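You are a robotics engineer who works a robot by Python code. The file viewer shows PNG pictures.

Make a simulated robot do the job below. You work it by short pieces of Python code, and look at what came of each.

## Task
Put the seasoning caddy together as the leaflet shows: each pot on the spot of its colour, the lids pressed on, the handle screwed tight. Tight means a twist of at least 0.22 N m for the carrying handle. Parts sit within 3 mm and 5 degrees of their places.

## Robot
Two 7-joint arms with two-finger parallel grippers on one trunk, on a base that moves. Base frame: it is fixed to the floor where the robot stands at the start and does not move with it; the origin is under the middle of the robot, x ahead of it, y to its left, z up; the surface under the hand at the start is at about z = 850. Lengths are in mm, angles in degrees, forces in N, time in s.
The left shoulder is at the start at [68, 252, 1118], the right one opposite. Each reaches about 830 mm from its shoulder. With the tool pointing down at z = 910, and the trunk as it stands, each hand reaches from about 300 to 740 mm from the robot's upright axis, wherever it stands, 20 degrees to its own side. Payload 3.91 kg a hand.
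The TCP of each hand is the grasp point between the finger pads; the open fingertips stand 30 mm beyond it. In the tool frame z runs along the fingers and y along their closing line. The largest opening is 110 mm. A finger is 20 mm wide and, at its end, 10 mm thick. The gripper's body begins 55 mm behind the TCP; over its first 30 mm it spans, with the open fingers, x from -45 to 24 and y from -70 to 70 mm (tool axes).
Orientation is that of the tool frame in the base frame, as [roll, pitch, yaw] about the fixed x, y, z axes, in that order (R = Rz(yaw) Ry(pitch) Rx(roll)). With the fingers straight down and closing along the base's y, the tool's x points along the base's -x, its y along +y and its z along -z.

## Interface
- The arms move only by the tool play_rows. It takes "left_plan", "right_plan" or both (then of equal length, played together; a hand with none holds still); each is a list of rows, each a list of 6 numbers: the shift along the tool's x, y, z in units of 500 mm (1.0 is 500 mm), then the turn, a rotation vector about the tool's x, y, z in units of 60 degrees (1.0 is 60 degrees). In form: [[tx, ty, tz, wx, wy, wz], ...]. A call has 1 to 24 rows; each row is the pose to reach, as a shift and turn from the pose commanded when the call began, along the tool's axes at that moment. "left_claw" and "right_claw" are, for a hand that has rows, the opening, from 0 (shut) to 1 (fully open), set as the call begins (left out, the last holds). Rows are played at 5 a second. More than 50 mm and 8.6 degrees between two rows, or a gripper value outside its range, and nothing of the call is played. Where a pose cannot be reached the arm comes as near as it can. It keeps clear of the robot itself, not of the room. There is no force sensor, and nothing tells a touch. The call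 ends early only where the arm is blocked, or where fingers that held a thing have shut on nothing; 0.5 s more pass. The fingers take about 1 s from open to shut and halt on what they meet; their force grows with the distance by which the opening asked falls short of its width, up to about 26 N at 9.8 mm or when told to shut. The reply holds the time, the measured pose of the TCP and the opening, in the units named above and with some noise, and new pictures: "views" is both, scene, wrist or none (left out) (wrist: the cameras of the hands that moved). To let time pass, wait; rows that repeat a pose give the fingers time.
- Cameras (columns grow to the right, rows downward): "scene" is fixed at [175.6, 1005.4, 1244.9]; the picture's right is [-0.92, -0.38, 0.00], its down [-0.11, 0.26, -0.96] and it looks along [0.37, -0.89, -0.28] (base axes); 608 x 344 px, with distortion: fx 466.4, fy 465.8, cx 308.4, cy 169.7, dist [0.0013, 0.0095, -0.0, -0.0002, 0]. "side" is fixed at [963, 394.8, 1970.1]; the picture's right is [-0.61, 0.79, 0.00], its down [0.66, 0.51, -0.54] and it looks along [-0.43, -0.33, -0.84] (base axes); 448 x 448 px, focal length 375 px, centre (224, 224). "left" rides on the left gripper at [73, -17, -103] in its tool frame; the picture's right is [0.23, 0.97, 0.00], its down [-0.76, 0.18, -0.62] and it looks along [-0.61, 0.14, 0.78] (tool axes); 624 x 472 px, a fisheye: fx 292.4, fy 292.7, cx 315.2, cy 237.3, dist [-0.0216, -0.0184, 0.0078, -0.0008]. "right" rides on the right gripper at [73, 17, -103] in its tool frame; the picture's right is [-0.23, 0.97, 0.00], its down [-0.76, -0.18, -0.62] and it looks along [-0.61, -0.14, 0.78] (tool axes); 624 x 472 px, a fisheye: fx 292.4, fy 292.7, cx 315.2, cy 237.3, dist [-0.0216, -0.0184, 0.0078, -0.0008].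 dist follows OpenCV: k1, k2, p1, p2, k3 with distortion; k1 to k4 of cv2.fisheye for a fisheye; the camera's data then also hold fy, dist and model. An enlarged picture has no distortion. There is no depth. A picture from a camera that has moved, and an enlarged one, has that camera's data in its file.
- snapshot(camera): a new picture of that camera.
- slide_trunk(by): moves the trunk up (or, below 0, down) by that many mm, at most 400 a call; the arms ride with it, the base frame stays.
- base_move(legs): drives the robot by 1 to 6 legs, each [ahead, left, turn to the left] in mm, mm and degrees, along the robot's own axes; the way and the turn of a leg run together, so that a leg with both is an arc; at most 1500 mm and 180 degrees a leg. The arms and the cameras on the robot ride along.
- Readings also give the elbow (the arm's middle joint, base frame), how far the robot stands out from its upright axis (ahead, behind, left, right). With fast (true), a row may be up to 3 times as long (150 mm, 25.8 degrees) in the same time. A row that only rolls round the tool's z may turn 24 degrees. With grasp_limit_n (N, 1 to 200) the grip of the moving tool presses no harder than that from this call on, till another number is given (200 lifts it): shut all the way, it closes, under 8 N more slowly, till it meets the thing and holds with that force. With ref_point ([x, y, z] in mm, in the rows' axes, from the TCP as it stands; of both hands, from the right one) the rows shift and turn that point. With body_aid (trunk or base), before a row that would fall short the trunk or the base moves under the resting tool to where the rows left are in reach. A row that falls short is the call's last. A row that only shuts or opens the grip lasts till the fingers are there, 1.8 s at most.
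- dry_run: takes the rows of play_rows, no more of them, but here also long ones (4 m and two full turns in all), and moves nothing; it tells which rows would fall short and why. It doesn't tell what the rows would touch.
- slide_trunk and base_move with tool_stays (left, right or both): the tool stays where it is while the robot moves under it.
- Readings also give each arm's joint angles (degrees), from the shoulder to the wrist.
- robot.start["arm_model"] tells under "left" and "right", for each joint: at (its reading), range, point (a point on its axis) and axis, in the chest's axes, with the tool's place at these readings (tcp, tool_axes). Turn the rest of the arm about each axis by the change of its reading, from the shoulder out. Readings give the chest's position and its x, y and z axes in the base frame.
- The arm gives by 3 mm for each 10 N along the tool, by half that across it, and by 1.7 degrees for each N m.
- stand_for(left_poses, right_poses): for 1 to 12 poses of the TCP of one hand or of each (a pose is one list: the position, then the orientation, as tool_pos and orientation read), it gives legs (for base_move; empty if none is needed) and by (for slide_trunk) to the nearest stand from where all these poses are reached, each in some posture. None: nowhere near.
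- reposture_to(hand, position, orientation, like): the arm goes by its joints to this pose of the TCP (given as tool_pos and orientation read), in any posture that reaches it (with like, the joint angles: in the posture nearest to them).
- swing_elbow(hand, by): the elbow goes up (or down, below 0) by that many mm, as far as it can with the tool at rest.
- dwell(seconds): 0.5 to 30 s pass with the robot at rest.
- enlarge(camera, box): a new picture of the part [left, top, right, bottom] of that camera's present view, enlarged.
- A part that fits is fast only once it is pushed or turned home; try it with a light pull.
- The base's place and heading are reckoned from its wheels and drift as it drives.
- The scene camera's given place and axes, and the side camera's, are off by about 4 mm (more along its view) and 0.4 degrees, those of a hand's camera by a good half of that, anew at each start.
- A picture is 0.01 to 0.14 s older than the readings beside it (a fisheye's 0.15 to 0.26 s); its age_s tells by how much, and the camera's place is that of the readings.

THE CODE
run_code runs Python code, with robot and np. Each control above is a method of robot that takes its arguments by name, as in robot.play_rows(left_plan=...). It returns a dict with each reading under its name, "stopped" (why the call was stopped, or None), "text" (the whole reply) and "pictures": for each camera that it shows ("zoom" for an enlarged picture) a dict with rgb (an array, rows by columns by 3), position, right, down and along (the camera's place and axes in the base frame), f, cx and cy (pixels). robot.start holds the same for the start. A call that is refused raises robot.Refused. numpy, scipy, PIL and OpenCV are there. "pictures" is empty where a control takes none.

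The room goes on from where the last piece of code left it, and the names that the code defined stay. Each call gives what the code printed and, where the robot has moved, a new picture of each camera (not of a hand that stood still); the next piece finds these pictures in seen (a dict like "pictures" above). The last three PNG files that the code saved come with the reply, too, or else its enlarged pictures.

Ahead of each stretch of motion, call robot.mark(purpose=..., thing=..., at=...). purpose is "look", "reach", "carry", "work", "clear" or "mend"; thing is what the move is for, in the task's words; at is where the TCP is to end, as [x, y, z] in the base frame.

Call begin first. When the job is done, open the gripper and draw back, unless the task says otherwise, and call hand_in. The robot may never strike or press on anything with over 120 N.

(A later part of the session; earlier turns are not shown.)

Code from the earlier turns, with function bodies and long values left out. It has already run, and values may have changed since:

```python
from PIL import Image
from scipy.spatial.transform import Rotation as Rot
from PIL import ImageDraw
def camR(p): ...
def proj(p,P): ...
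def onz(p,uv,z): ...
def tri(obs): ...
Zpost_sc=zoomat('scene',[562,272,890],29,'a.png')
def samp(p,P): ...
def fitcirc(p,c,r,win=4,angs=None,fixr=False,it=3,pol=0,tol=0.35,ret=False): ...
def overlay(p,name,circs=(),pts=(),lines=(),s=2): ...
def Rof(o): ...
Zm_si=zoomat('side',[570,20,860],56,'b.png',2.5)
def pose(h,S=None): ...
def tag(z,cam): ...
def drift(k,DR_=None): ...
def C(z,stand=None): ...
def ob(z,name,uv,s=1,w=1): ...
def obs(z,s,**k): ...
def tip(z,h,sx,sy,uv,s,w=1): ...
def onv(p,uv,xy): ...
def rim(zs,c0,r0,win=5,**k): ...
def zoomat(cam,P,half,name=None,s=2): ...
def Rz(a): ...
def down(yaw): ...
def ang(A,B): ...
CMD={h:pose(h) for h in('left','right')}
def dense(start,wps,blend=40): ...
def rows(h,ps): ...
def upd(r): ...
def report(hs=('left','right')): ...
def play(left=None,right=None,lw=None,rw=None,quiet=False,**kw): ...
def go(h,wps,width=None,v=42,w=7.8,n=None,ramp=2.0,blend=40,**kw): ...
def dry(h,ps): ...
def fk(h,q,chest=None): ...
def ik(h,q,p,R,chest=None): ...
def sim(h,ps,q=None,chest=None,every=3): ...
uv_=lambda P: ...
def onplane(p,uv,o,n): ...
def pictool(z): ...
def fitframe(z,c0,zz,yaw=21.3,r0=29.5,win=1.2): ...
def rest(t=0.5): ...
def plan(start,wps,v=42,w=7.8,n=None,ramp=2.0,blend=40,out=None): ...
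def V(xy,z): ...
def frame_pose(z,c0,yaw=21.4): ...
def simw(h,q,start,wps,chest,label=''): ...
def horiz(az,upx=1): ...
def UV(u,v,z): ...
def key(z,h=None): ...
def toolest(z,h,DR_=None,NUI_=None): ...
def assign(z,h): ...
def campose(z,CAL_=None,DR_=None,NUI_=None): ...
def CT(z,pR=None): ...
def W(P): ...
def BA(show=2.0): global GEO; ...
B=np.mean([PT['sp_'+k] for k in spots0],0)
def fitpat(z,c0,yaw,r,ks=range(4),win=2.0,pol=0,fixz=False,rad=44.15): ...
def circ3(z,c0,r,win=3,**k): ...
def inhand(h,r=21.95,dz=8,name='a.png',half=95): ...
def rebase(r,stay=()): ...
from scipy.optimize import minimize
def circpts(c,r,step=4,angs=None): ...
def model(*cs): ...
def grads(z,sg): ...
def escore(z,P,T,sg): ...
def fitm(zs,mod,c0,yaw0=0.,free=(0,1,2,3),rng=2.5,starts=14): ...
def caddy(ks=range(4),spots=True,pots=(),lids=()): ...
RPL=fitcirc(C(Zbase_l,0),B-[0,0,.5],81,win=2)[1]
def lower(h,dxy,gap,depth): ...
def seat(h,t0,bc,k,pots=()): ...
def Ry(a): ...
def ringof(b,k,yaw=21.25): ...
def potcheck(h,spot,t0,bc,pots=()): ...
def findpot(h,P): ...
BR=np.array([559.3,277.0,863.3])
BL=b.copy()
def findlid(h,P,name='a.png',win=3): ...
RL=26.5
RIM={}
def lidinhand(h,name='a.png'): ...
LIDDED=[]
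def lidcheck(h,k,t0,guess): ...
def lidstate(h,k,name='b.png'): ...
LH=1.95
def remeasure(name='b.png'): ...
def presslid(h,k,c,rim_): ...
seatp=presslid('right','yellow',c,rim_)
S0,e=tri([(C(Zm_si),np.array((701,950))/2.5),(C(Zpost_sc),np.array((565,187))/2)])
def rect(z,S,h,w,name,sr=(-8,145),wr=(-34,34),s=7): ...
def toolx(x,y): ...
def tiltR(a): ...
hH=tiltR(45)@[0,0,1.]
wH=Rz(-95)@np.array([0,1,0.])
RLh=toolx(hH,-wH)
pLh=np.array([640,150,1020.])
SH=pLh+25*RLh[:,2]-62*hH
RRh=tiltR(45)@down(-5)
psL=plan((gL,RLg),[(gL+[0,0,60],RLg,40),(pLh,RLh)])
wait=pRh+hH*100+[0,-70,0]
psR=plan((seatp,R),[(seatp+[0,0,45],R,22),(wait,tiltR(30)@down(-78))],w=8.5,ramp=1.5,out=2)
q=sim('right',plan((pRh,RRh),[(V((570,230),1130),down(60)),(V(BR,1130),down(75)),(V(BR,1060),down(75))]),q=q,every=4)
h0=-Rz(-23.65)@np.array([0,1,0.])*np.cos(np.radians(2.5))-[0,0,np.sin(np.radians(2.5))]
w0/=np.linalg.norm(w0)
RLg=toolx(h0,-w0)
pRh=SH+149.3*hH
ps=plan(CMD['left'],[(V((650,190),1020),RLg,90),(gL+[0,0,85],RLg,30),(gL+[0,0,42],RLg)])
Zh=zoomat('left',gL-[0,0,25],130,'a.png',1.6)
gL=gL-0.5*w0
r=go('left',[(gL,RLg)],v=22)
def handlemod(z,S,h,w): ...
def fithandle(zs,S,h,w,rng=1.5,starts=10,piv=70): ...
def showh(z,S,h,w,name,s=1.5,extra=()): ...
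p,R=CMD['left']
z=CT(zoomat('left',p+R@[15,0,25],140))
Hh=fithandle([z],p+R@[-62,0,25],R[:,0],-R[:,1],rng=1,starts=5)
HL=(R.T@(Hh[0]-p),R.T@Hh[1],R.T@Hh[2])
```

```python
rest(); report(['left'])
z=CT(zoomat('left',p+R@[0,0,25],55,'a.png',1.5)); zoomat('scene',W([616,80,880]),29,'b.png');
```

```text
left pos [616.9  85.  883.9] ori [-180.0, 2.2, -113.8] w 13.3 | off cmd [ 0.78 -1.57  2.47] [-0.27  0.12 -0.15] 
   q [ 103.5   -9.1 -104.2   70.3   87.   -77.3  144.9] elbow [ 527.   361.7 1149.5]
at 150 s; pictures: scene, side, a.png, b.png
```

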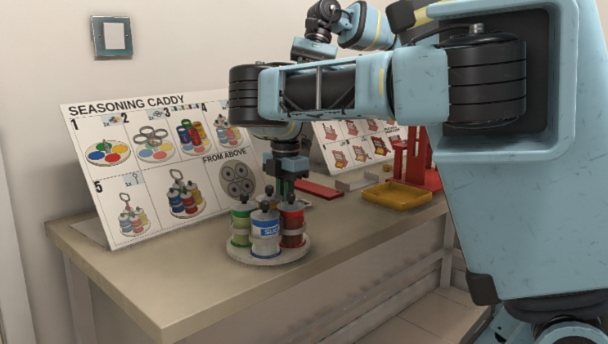

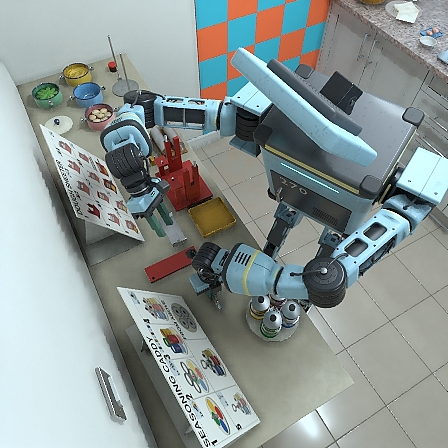

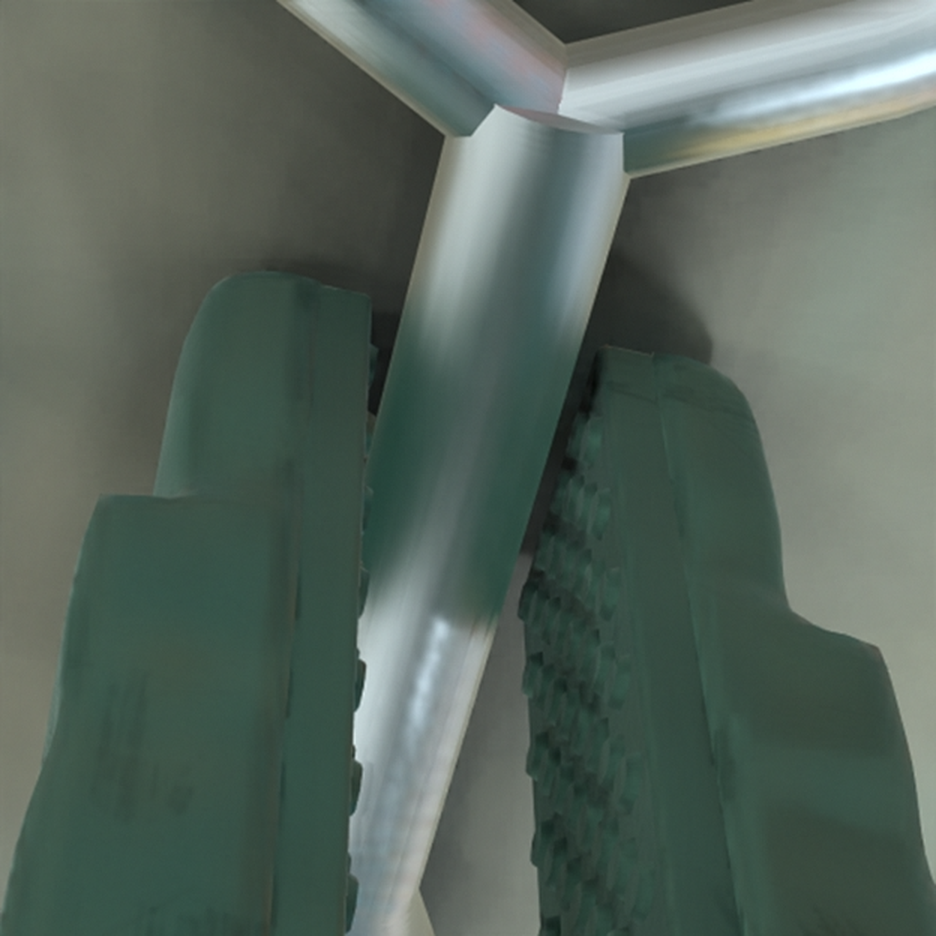

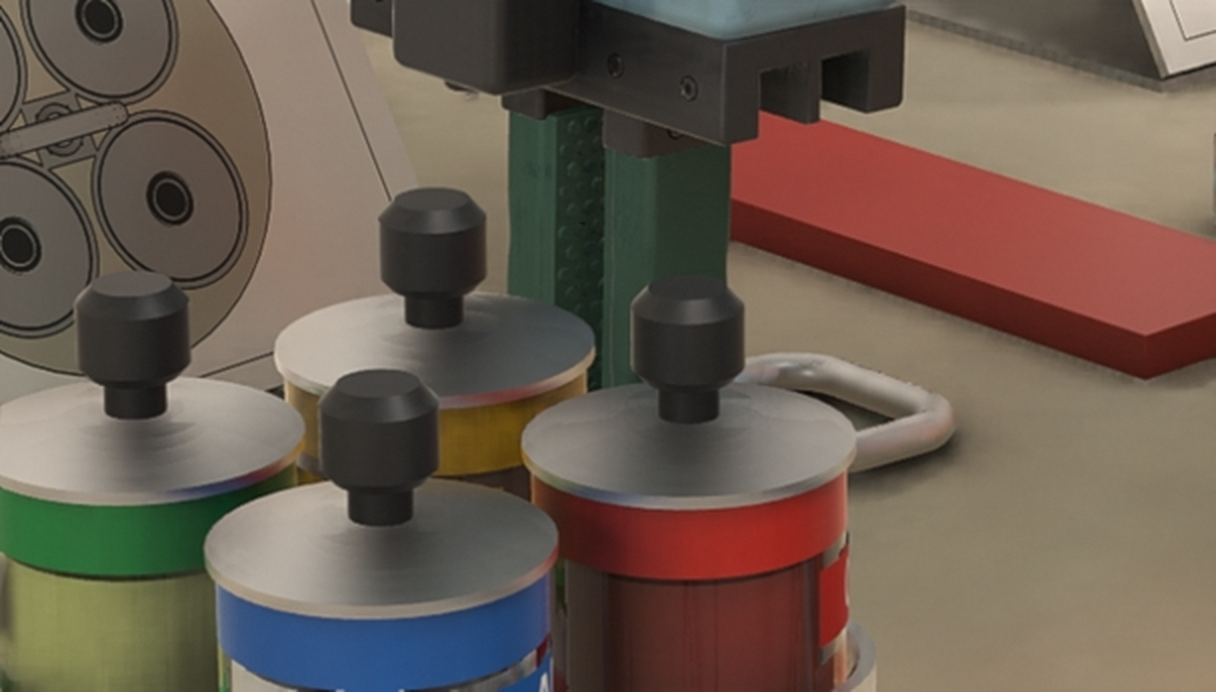

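```python
p,R=CMD['left']; pRh=SH+150.2*hH
psL=plan((p,R),[(p+[0,0,60],R,40),(pLh,RLh)],v=34,w=6,ramp=2.5)
psR=plan(CMD['right'],[(pRh+42*hH,RRh)],n=len(psL)); psR=[CMD['right']]*3+psR
r=robot.dry_run(left_plan=rows('left',psL+[psL[-1]]*3),right_plan=rows('right',psR)); print(r['text'],len(psL)); assert 'every row' in r['text']
robot.mark(purpose='carry',thing='carrying handle to the right hand',at=list(map(float,pLh)))
play(left=psL,right=psR); rest()
p,R=CMD['left']; zl=CT(zoomat('left',p+R@[25,0,25],140)); Hh=fithandle([zl],p+R@[-62,0,25],R[:,0],-R[:,1],rng=1.5,starts=5); showh(zl,*Hh,'a.png',1.3); print(R.T@(Hh[0]-p),R.T@Hh[1],R.T@Hh[2])
zr=CT(zoomat('right',SH+95*hH,85)); Hr=fithandle([zr],*Hh,rng=2.5,starts=10,piv=110); showh(zr,*Hr,'b.png',1.5)
pr_,Rr=CMD['right']; print('bar in right tool',Rr.T@(Hr[0]+134.2*Hr[1]-pr_),Rr.T@Hr[1],Rr.T@Hr[2],' by left',Rr.T@(Hh[0]+134.2*Hh[1]-pr_))
zs=C(zoomat('side',SH+95*hH,40)); showh(zs,*Hh,'c.png',2)
```

```text
every row is in reach 13
t 153.9 chest [191.5, 179.1, 1202.0]
left pos [ 640.8  149.2 1021.2] ori [179.8, -45.0, -95.1] w 13.3 | off cmd [ 0.8 -0.8  1.2] [ 0.01  0.14 -0.24] 
   q [ 97.7  24.4 -80.4  94.9 102.9 -56.2 145.6] elbow [ 506.4  553.9 1132. ]
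right pos [ 629.2   41.  1095.7] ori [135.0, 0.5, 174.9] w 37.9 | off cmd [-1.24  0.33  1.31] [-0.04 -0.5  -0.1 ] 
   q [  97.6   57.3  -68.5  114.1  -70.4   62.6 -120.8] elbow [ 428.3 -331.  1164.4]
   [-0.17 -1.02 -1.3  -1.28 -1.38  1.39] 1.646
   [ 0.04  0.13 -0.1   1.95 -0.72  0.33] 1.646
   [-0.08 -0.71 -1.01 -0.51 -1.64  1.35] 1.645
[-62.18  -0.03  28.06] [ 1.    0.   -0.02] [ 0.   -1.   -0.04]
   [ 1.44 -4.49  2.11  0.02  1.27 -1.9 ] 1.513
   [ 1.42 -4.63  2.26 -0.01  1.24 -1.9 ] 1.512
   [ 4.86 -3.8   1.29 -0.04  3.68 -2.06] 1.499
bar in right tool [-1.48 -1.89 53.64] [ 0.01  0.02 -1.  ] [-1.   -0.   -0.01]  by left [ 0.18 -0.35 58.21]
at 154 s; pictures: scene, right, left, side, a.png, b.png, c.png
```

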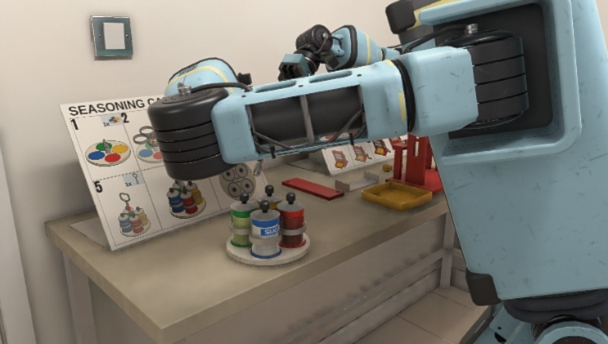

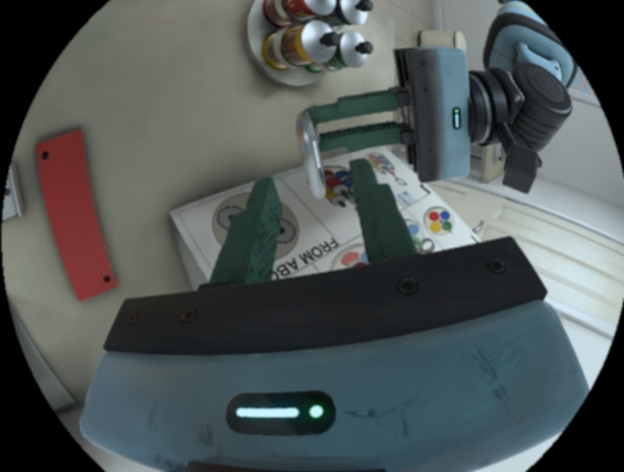

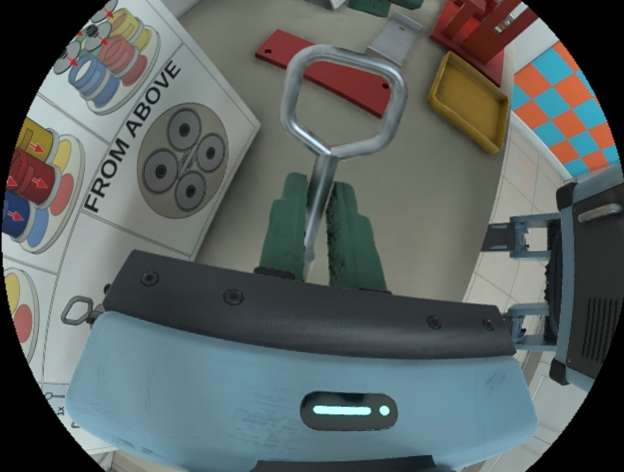

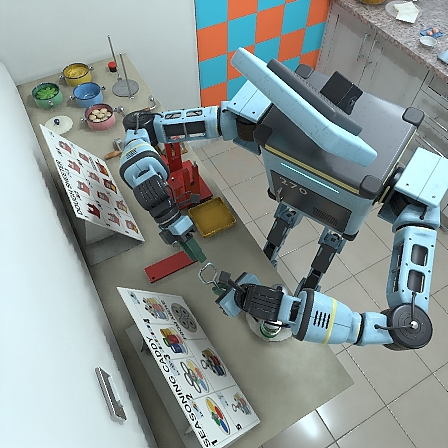

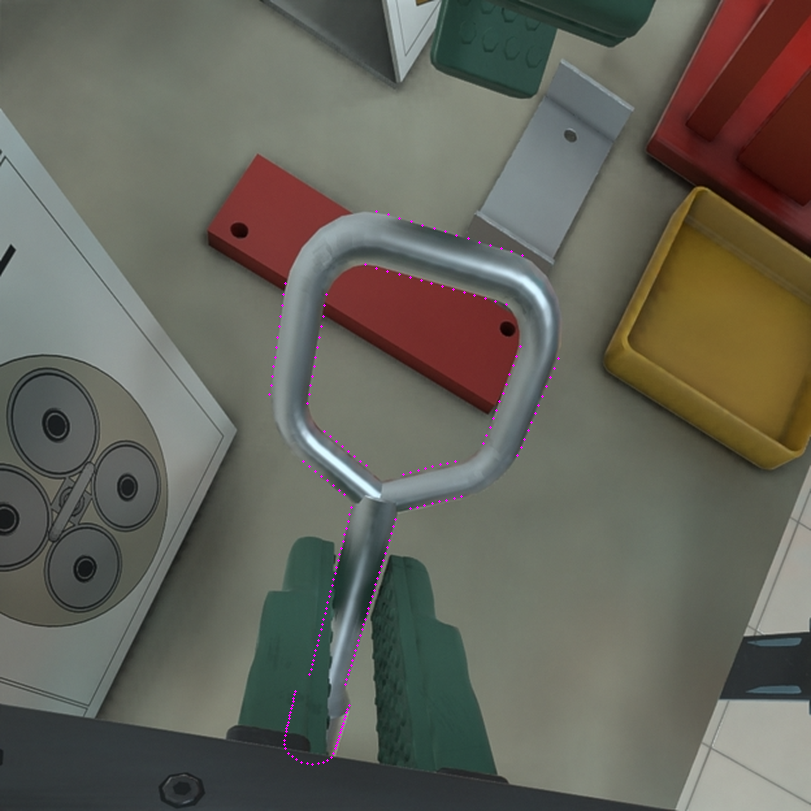

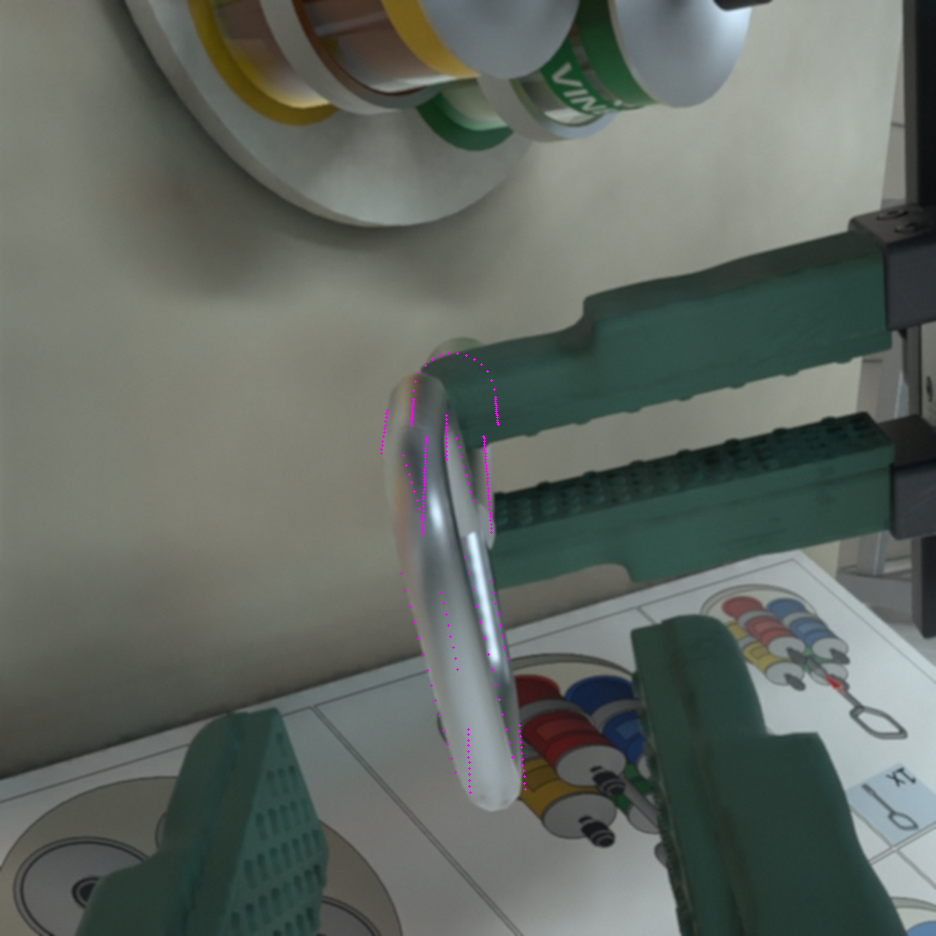

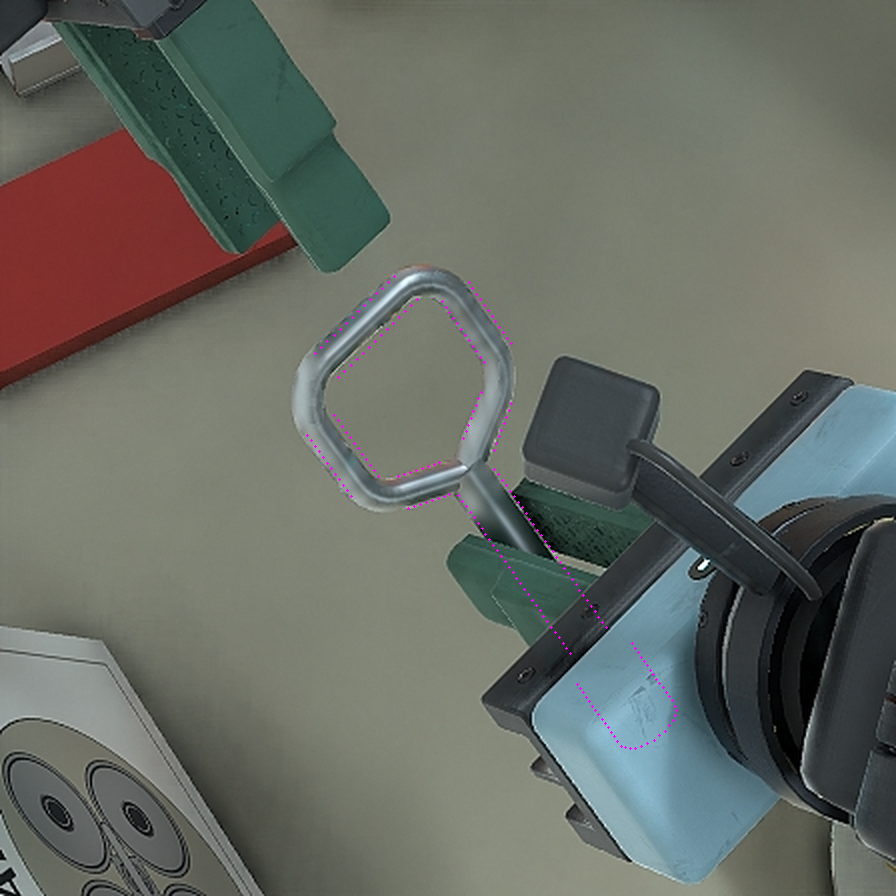

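```python
import inspect
def handlemod(z,S,h,w):
    o=z['position']; P=[];T=[]; rw=3.7
    for A,Bq,r,n in((S+1*h,S+21*h,8.45,14),(S+29*h,S+83*h,5.45,30),(S+104*h+23.8*w,S+124*h+23.8*w,rw,12),(S+104*h-23.8*w,S+124*h-23.8*w,rw,12),(S+134.2*h-14*w,S+134.2*h+14*w,rw,14),(S+90*h+6.2*w,S+95.5*h+17*w,rw,8),(S+90*h-6.2*w,S+95.5*h-17*w,rw,8)):
        t=(Bq-A)/np.linalg.norm(Bq-A); X=np.linspace(A,Bq,n); m=np.cross(t,A-o); m/=np.linalg.norm(m)
        P+=[X+r*m,X-r*m]; T+=[np.tile(t,(2*n,1))]
    v=o-S; v=v-h*(v@h); v/=np.linalg.norm(v); m=np.cross(h,v); a=np.radians(np.linspace(-80,80,14))[:,None]
    P.append(S+8.45*(np.cos(a)*v+np.sin(a)*m)); T.append(-np.sin(a)*v+np.cos(a)*m)
    return np.vstack(P),np.vstack(T)
pr_,Rr=CMD['right']
X=np.array([Rr.T@(onplane(zl,np.array(uv)/1.3,pr_+Rr@[0,-19.7+2.2,0],Rr[:,1])-pr_) for uv in((430,70),(534,101))]); print('right tip by left cam',X,X.mean(0))
off=X.mean(0)-[0,-19.7,29.75]; bar=np.array([0.1,0,58.1])-off; print('bar in right tool',bar)
assert np.linalg.norm(bar-[0,-2,57])<3.5
g=pr_+Rr@(bar-[0,0,14])
robot.mark(purpose='reach',thing='carrying handle, taken over by its loop',at=list(map(float,g)))
r=go('right',[(g,Rr)],v=20); assert not r['stopped']
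play(right=[CMD['right']],rw=0); rest(); report()
zr=CT(zoomat('right',SH+115*hH,75,'b.png',1.5)); zl=CT(zoomat('left',SH+105*hH,95,'a.png',1.3)); zs=zoomat('side',SH+95*hH,37,'c.png',1.5)
```

```text
right tip by left cam [[ -8.91 -17.5   32.72]
 [ 10.91 -17.5   32.2 ]] [  1.   -17.5   32.46]
bar in right tool [-0.9  -2.2  55.39]
rows 5
t 155.7 chest [191.6, 179.1, 1202.0]
right pos [ 634.4   68.9 1064. ] ori [135.0, 0.4, 174.9] w 37.9 | off cmd [0.65 0.7  0.44] [-0.04 -0.4  -0.1 ] 
   q [  95.1   53.4  -70.8  113.5  -75.5   59.1 -118.8] elbow [ 442.3 -312.6 1148.3]
t 156.8 chest [191.6, 179.1, 1202.0]
right pos [ 634.    68.7 1063.9] ori [134.9, 0.4, 174.8] w 7.2 | off cmd [0.25 0.5  0.34] [ 0.06 -0.41 -0.2 ] 
   q [  95.1   53.4  -70.8  113.6  -75.6   59.1 -118.7] elbow [ 445.8 -313.3 1149.5]
left pos [ 640.9  149.3 1021.1] ori [179.8, -45.0, -95.1] w 13.3 | off cmd [ 0.9 -0.7  1.1] [ 0.01  0.14 -0.24] 
   q [ 97.7  24.4 -80.4  94.9 102.9 -56.1 145.6] elbow [ 506.4  553.9 1132. ]
right pos [ 634.    68.8 1063.9] ori [134.9, 0.4, 174.8] w 7.2 | off cmd [0.25 0.6  0.34] [ 0.06 -0.41 -0.2 ] 
   q [  95.1   53.4  -70.8  113.6  -75.6   59.1 -118.7] elbow [ 445.8 -313.3 1149.5]
at 157 s; pictures: scene, right, side, b.png, a.png, c.png
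```

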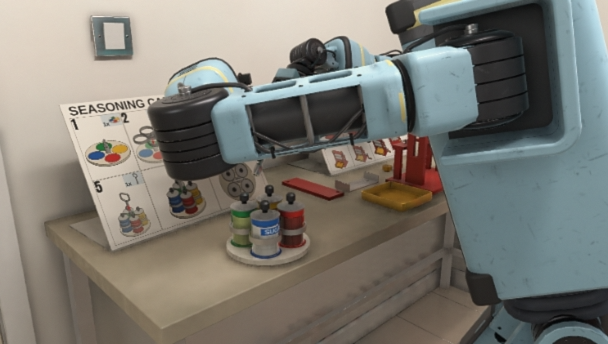

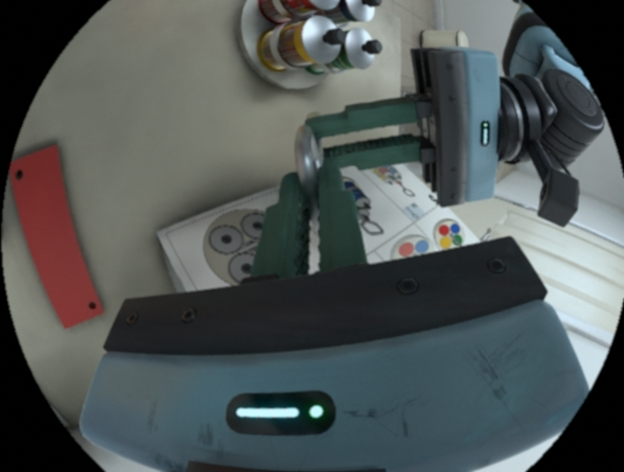

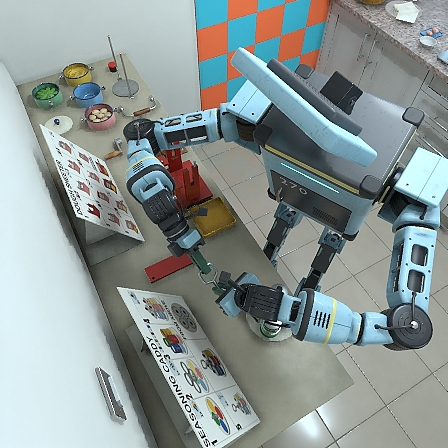

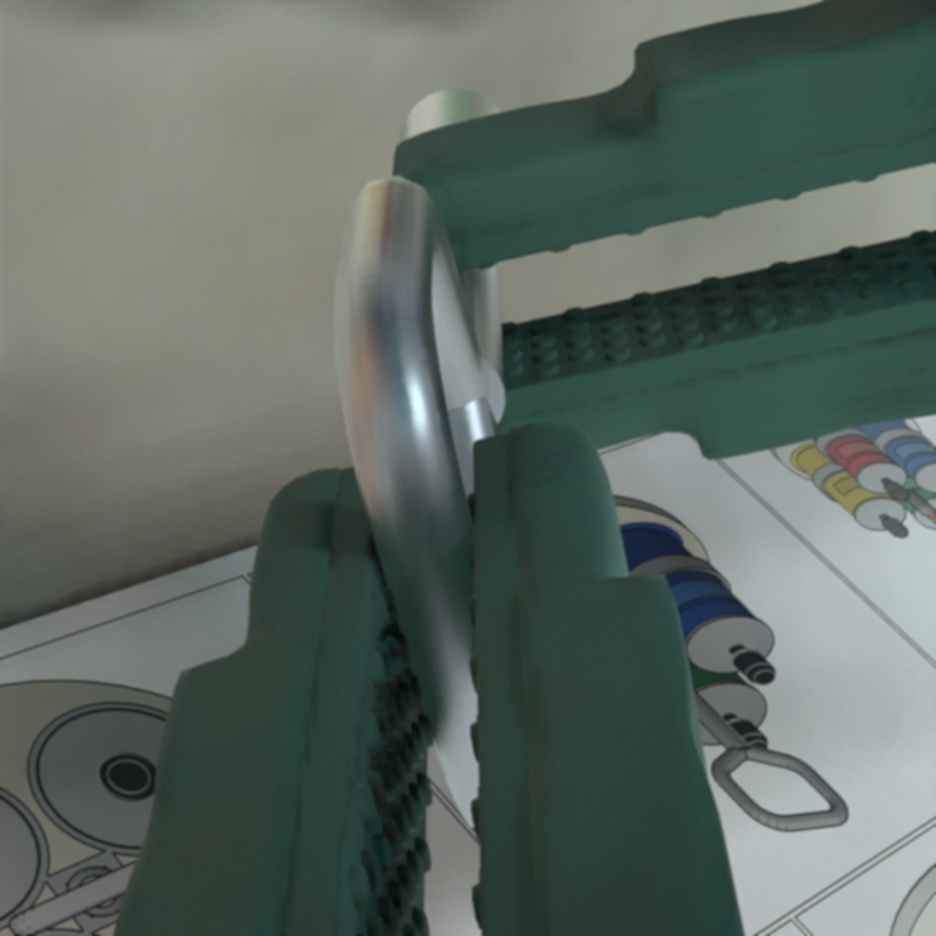

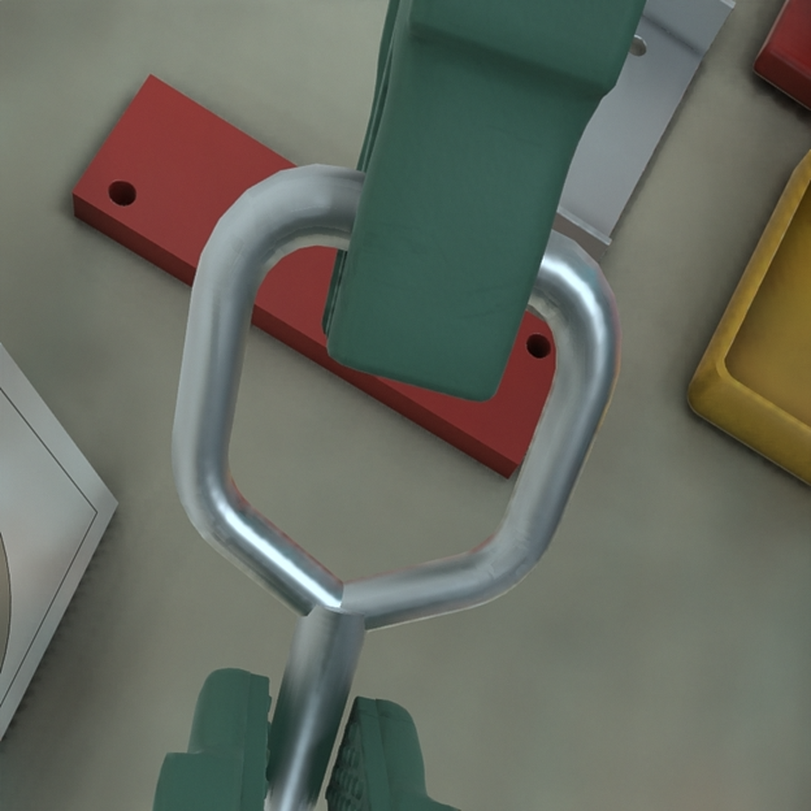

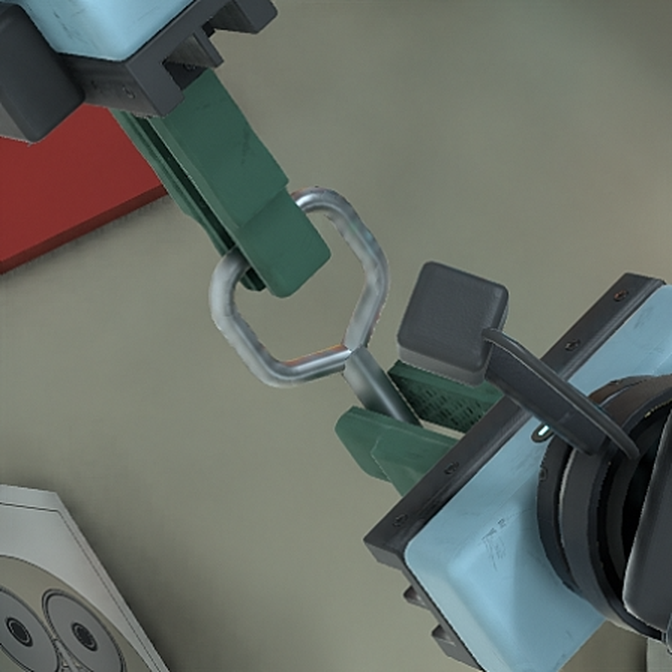

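```python
p,R=CMD['left']; pr_,Rr=CMD['right']
Hh=fithandle([zl],p+R@[-62,0,25],R[:,0],-R[:,1],rng=1,starts=4); barL=Hh[0]+134.2*Hh[1]
X=np.array([Rr.T@(onplane(zl,np.array(uv)/1.3,barL+Rr@[0,12.5,0],Rr[:,1])-barL) for uv in((326,364),(496,406))]); print('finger tip from bar',X,X.mean(0),Rr.T@Hh[1])
def leanL(az,el=45):
    z=Rz(az)@[np.cos(np.radians(el)),0,-np.sin(np.radians(el))]; x=Rz(az)@[np.sin(np.radians(el)),0,np.cos(np.radians(el))]; return np.c_[x,np.cross(z,x),z]
print(ang(leanL(-95),RLh))
waitL=V(BL+Rz(80)@[185,0,0],1050)
psL=plan((p,R),[(p-R[:,2]*60,R,25),(waitL,leanL(-85))],v=36)
BR=W(B)+[-.8,-.6,0]; RS=down(70)
psR=plan((pr_,Rr),[(V((612,135),1128),tiltR(8)@down(35),70),(V(BR,1140),RS,14),(V(BR,1116),RS)],v=30,w=6,ramp=2.5); psR=[(pr_,Rr)]*4+psR
print(len(psL),len(psR)); print([(a+Q@[0,0,148]).round().tolist() for a,Q in psR]); print([a.round().tolist() for a,Q in psL])
r=robot.dry_run(left_plan=rows('left',psL+[psL[-1]]*(len(psR)-len(psL))),right_plan=rows('right',psR)); print(r['text']); assert 'every row' in r['text']
robot.mark(purpose='clear',thing='carrying handle, left hand',at=list(map(float,waitL)))
play(left=[CMD['left']],lw=50,quiet=True)
zr=CT(zoomat('right',pr_+Rr@[0,0,120],50)); overlay(zr,'a.png',circs=[(pr_+Rr@[0,0,148.2],8.45,Rr),(pr_+Rr@[0,0,126.2],8.45,Rr)],s=1.5)
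```

```text
[-0.09 -0.61 -1.    0.54  2.02 -1.43] 1.182
   [-0.09 -0.54 -0.82  0.58  1.26 -0.79] 1.179
   [-0.93 -0.06 -0.47  1.23  1.51  0.43] 1.072
finger tip from bar [[-10.05  12.5   14.08]
 [ 10.94  12.5   13.75]] [ 0.45 12.5  13.91] [-0.01 -0.01 -1.  ]
9.27611838781793e-15
12 23
[[643.0, 172.0, 959.0], [643.0, 172.0, 959.0], [643.0, 172.0, 959.0], [643.0, 172.0, 959.0], [642.0, 173.0, 959.0], [638.0, 173.0, 959.0], [632.0, 172.0, 959.0], [628.0, 171.0, 960.0], [623.0, 170.0, 962.0], [620.0, 168.0, 964.0], [617.0, 165.0, 966.0], [615.0, 163.0, 970.0], [614.0, 161.0, 974.0], [611.0, 164.0, 978.0], [606.0, 173.0, 981.0], [599.0, 187.0, 984.0], [590.0, 206.0, 985.0], [581.0, 226.0, 987.0], [573.0, 245.0, 989.0], [565.0, 265.0, 991.0], [560.0, 277.0, 981.0], [560.0, 277.0, 970.0], [560.0, 277.0, 968.0]]
[[640.0, 155.0, 1025.0], [642.0, 175.0, 1045.0], [641.0, 205.0, 1061.0], [635.0, 239.0, 1060.0], [628.0, 274.0, 1059.0], [622.0, 308.0, 1057.0], [615.0, 342.0, 1056.0], [608.0, 377.0, 1054.0], [602.0, 411.0, 1052.0], [596.0, 442.0, 1051.0], [593.0, 459.0, 1050.0], [592.0, 462.0, 1050.0]]
every row is in reach
at 158 s; pictures: scene, left, side, a.png
```

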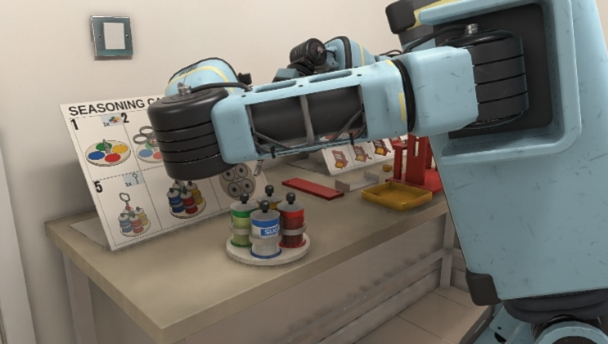

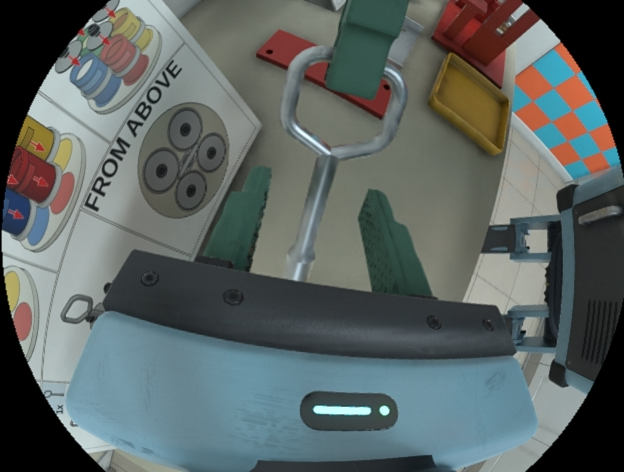

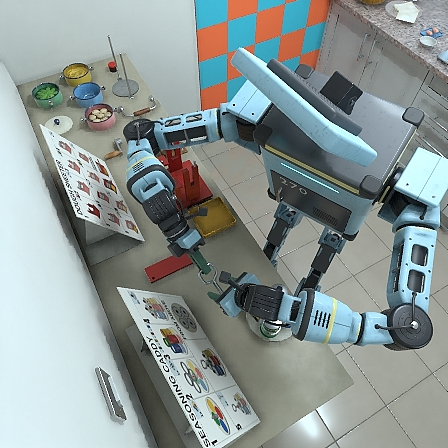

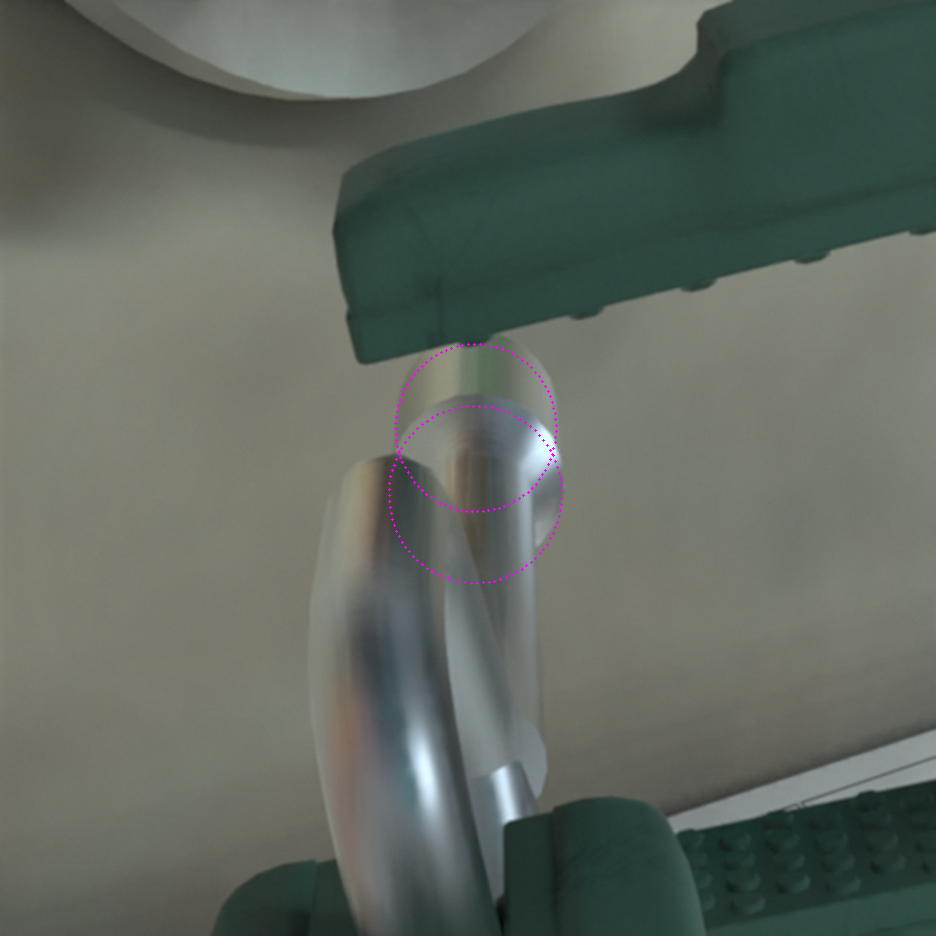

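```python
psR=plan((pr_,Rr),[(V((612,135),1130),tiltR(8)@down(35),70),(V(BR,1140),RS,14),(V(BR,1101),RS)],v=32,w=6.4,ramp=2.5); psR=[(pr_,Rr)]*3+psR; print(len(psR))
robot.mark(purpose='carry',thing='carrying handle to the stud',at=list(map(float,V(BR,1062))))
r=play(left=psL,right=psR); rest(); report(['right'])
def handcheck():
    p,R=CMD['right']; z=CT(zoomat('right',p+R@[0,0,145],42))
    sm=model(circpts([0,0,0],8.45,angs=np.degrees(np.arctan2(R[1,0],R[0,0]))-13+np.arange(-85,86,4)),circpts([0,0,22],8.45,angs=np.degrees(np.arctan2(R[1,0],R[0,0]))-13+np.arange(-110,80,4)))
    s,_,sc=fitm(z,sm,p+R@[.5,0,150],free=(0,1),rng=2.5); print('socket',s,sc,'in tool',R.T@(s-p))
    z2=CT(zoomat('right',V(BR,930),95)); cs=[circpts([0,0,-.5],RPL,2)]+[circpts(RIM[k]-W(B)+[0,0,LH],RL,2) for k in RIM]
    b,yw,sc=fitm(z2,model(*cs),BR,0,rng=2,starts=8); print('base',b,yw,sc,'socket-base',s-b)
    overlay(z,'a.png',circs=[(s,8.45),(s+[0,0,22],8.45),(b+[0,0,56.7],3.2)],s=1.5); overlay(z2,'c.png',circs=[(b-[0,0,.5],RPL)]+[(b+Rz(yw)@(RIM[k]-W(B))+[0,0,LH],RL) for k in RIM],s=1.3)
    return s,b
s,b=handcheck(); p,R=CMD['right']
zs=C(zoomat('scene',V(BR,1000),48)); showh(zs,s+W(B)-b,np.array([0,0,1.]),R[:,0],'b.png',2)
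```

```text
21
t 162.7 chest [191.7, 179.1, 1202.0]
left pos [ 593.4  459.6 1050.7] ori [179.9, -45.5, -85.0] w 50.1 | off cmd [ 1.29 -2.89  0.7 ] [-0.5   0.03 -0.07] 
   q [ 90.3  72.8 -68.7 111.1 122.1 -66.1 123.4] elbow [ 311.4  746.8 1163.6]
right pos [ 558.7  279.8 1101.8] ori [-179.6, 0.3, -109.9] w 7.2 | off cmd [-1.39  2.8   0.8 ] [ 0.15 -0.48  0.1 ] 
   q [ 119.    -0.3  -83.    90.2  -81.6   96.7 -156.6] elbow [ 545.2  -26.6 1253.1]
right pos [ 558.6  279.9 1101.9] ori [-179.6, 0.3, -109.9] w 7.2 | off cmd [-1.49  2.9   0.9 ] [ 0.15 -0.48  0.1 ] 
   q [ 119.    -0.3  -83.    90.2  -81.5   96.7 -156.6] elbow [ 545.2  -26.6 1253.1]
socket [559.78 276.32 951.  ] [1.806, 1.806, 1.806, 1.806] in tool [  0.74   0.06 150.  ]
base [560.82 274.95 862.75] -0.02 [2.24, 2.24, 2.24, 2.24] socket-base [-1.04  1.37 88.25]
at 163 s; pictures: scene, right, left, side, a.png, c.png, b.png
```

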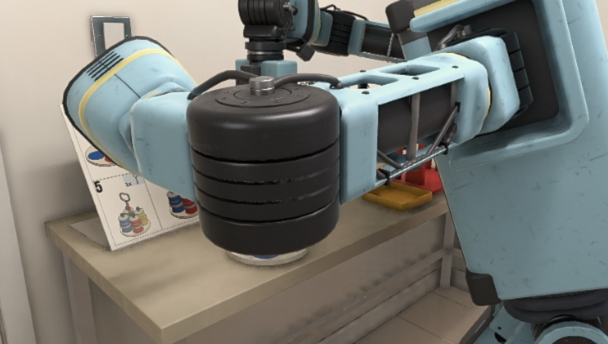

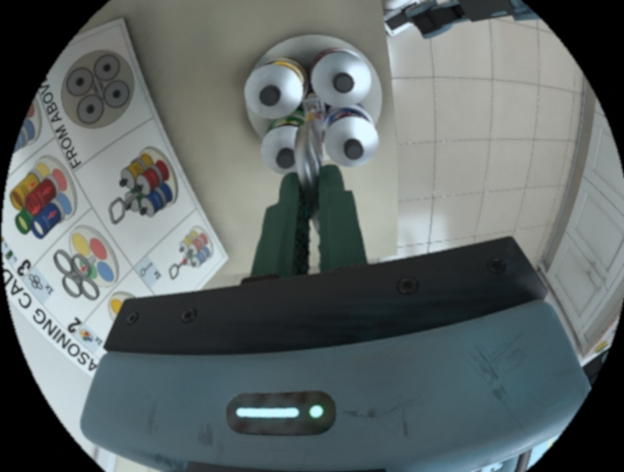

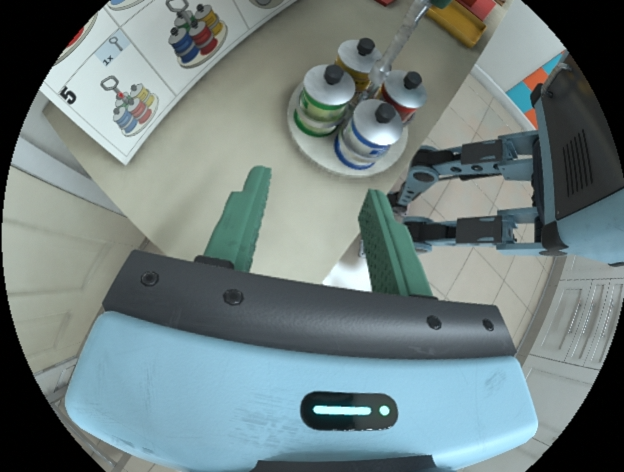

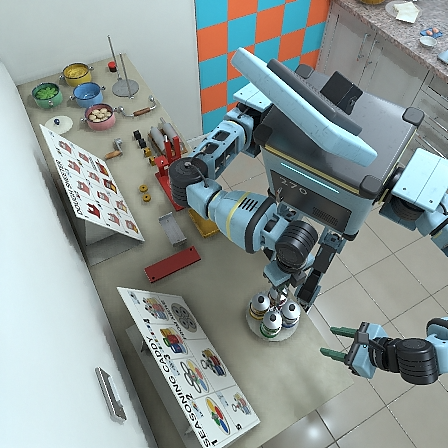

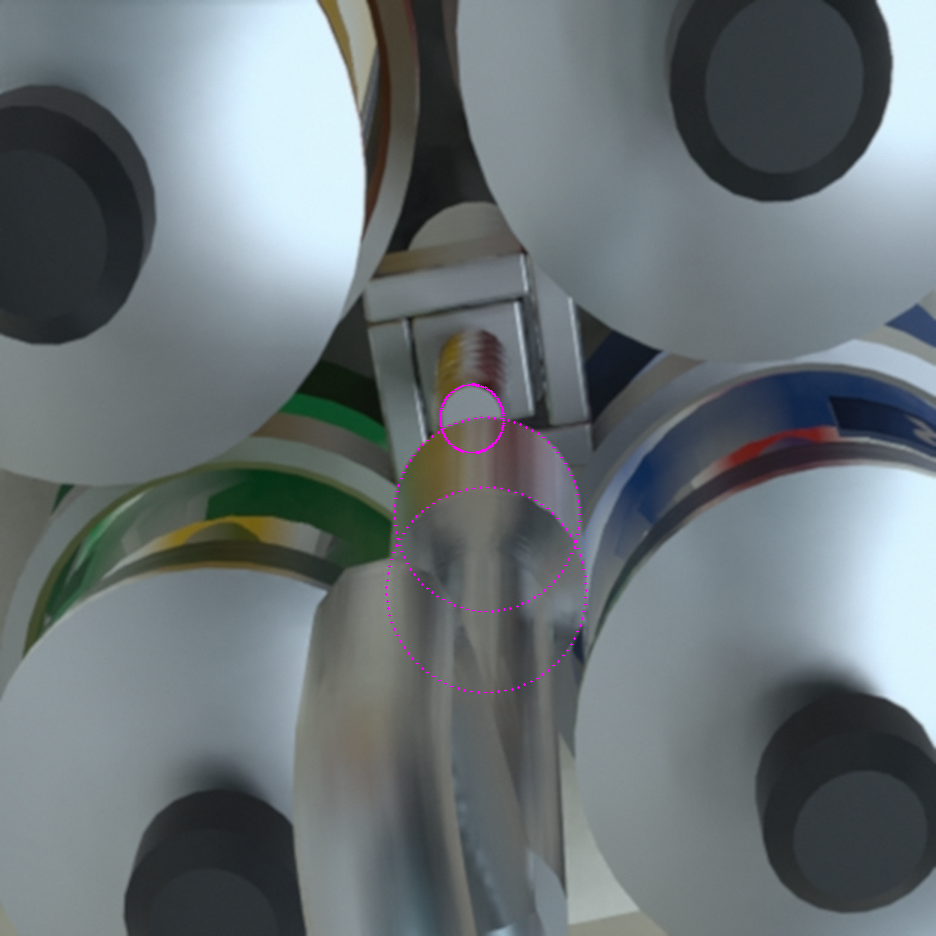

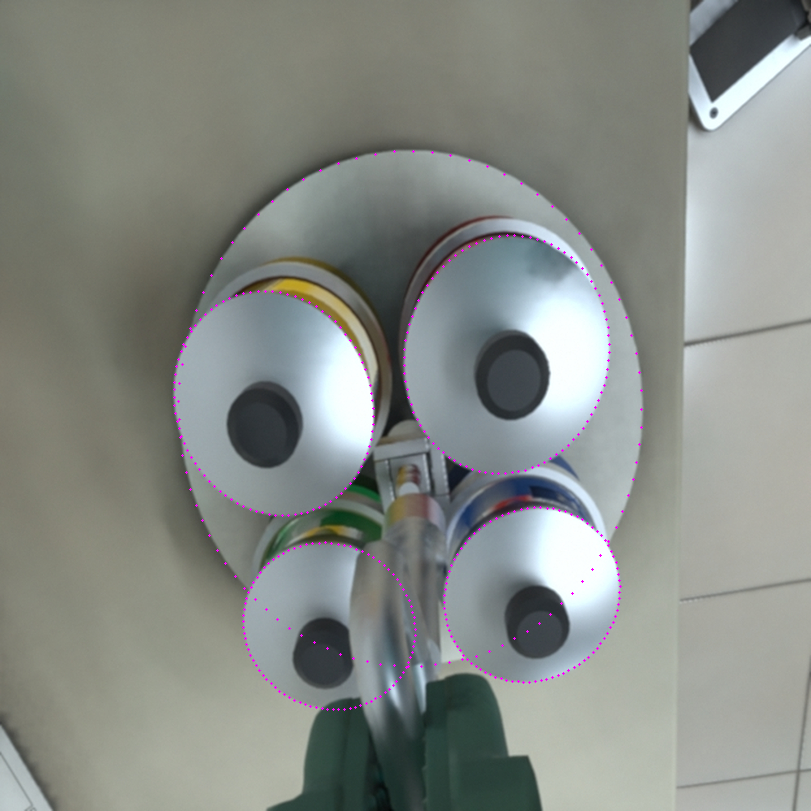

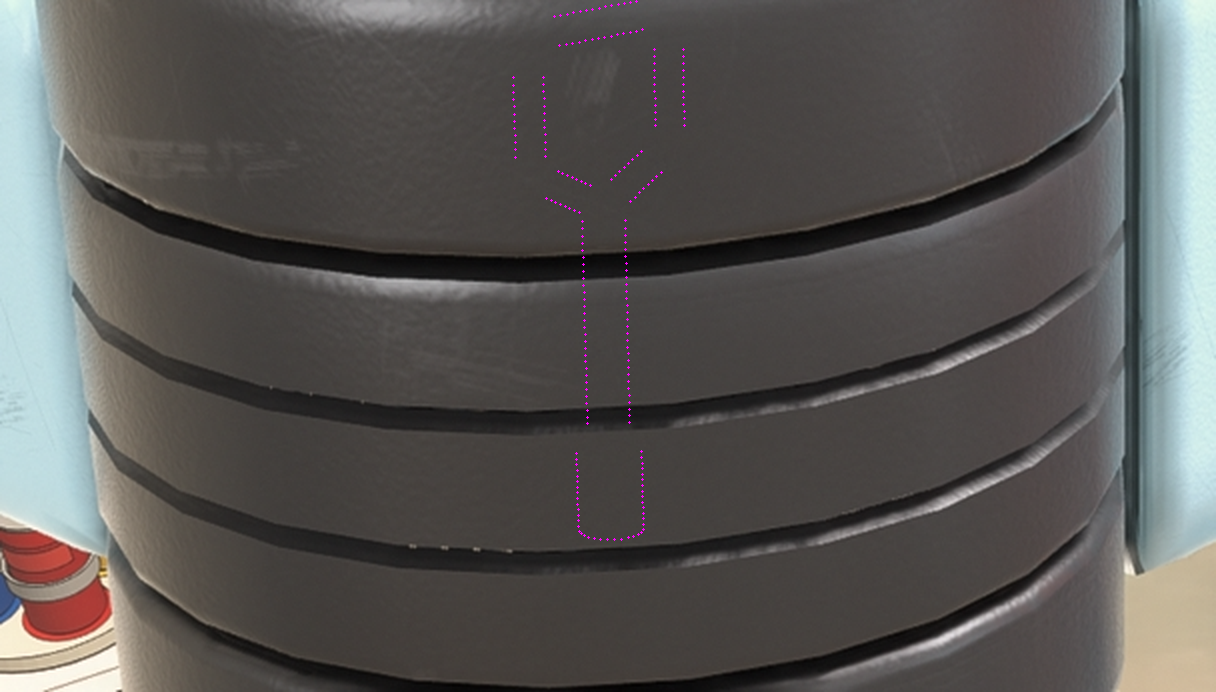

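```python
def leftcheck(name='b.png',zsock=951):
    z2=CT(zoomat('left',V(BL,925),85)); cs=[circpts([0,0,-.5],RPL,2)]+[circpts(RIM[k]-W(B)+[0,0,LH],RL,2) for k in RIM]+[circpts(RIM[k]-W(B)+[0,0,LH+25.5],6,8) for k in RIM]
    b,yw,sc=fitm(z2,model(*cs),BL,0,rng=2,starts=8); print('left base',b,yw,sc)
    z=CT(zoomat('left',V(b,zsock+10),36)); overlay(z,name,circs=[(V(b,zsock+b[2]-862.75)+dxy,8.45),(V(b,zsock+22+b[2]-862.75)+dxy,8.45),(b+[0,0,56.7],3.2)],s=1.5); return b,z
dxy=V(s-b,0); bl,zl=leftcheck()
p,R=CMD['right']; d=b-s; top=p+V(d,d[2]+56.7)
play(right=[(p+V(d,0)*k+[0,0,top[2]-p[2]+dz],R) for k,dz in((.4,27),(.9,18),(1,10),(1,5),(1,1.5),(1,-1),(1,-3),(1,-4))]); rest(); report(['right'])
s,b=handcheck()
```

```text
left base [560.21 279.84 861.34] 0.02 [2.012, 2.011, 2.011, 2.011]
t 165.1 chest [191.6, 179.1, 1202.0]
right pos [ 560.8  276.2 1065.3] ori [-179.6, 0.3, -109.9] w 7.2 | off cmd [-0.33  0.57 -0.15] [ 0.15 -0.48  0.1 ] 
   q [ 115.7    0.4  -85.8   91.8  -84.8   93.9 -156.3] elbow [ 549.   -29.8 1229.2]
right pos [ 560.9  276.2 1065.4] ori [-179.6, 0.3, -109.9] w 7.2 | off cmd [-0.23  0.57 -0.05] [ 0.15 -0.48  0.1 ] 
   q [ 115.7    0.4  -85.7   91.8  -84.8   93.9 -156.3] elbow [ 549.   -29.8 1229.2]
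socket [560.53 275.3  915.45] [1.666, 1.666, 1.666, 1.666] in tool [  0.51   0.45 150.  ]
base [560.16 275.8  863.78] -0.03 [2.122, 2.122, 2.122, 2.122] socket-base [ 0.37 -0.5  51.68]
at 166 s; pictures: scene, right, side, b.png, a.png, c.png
```

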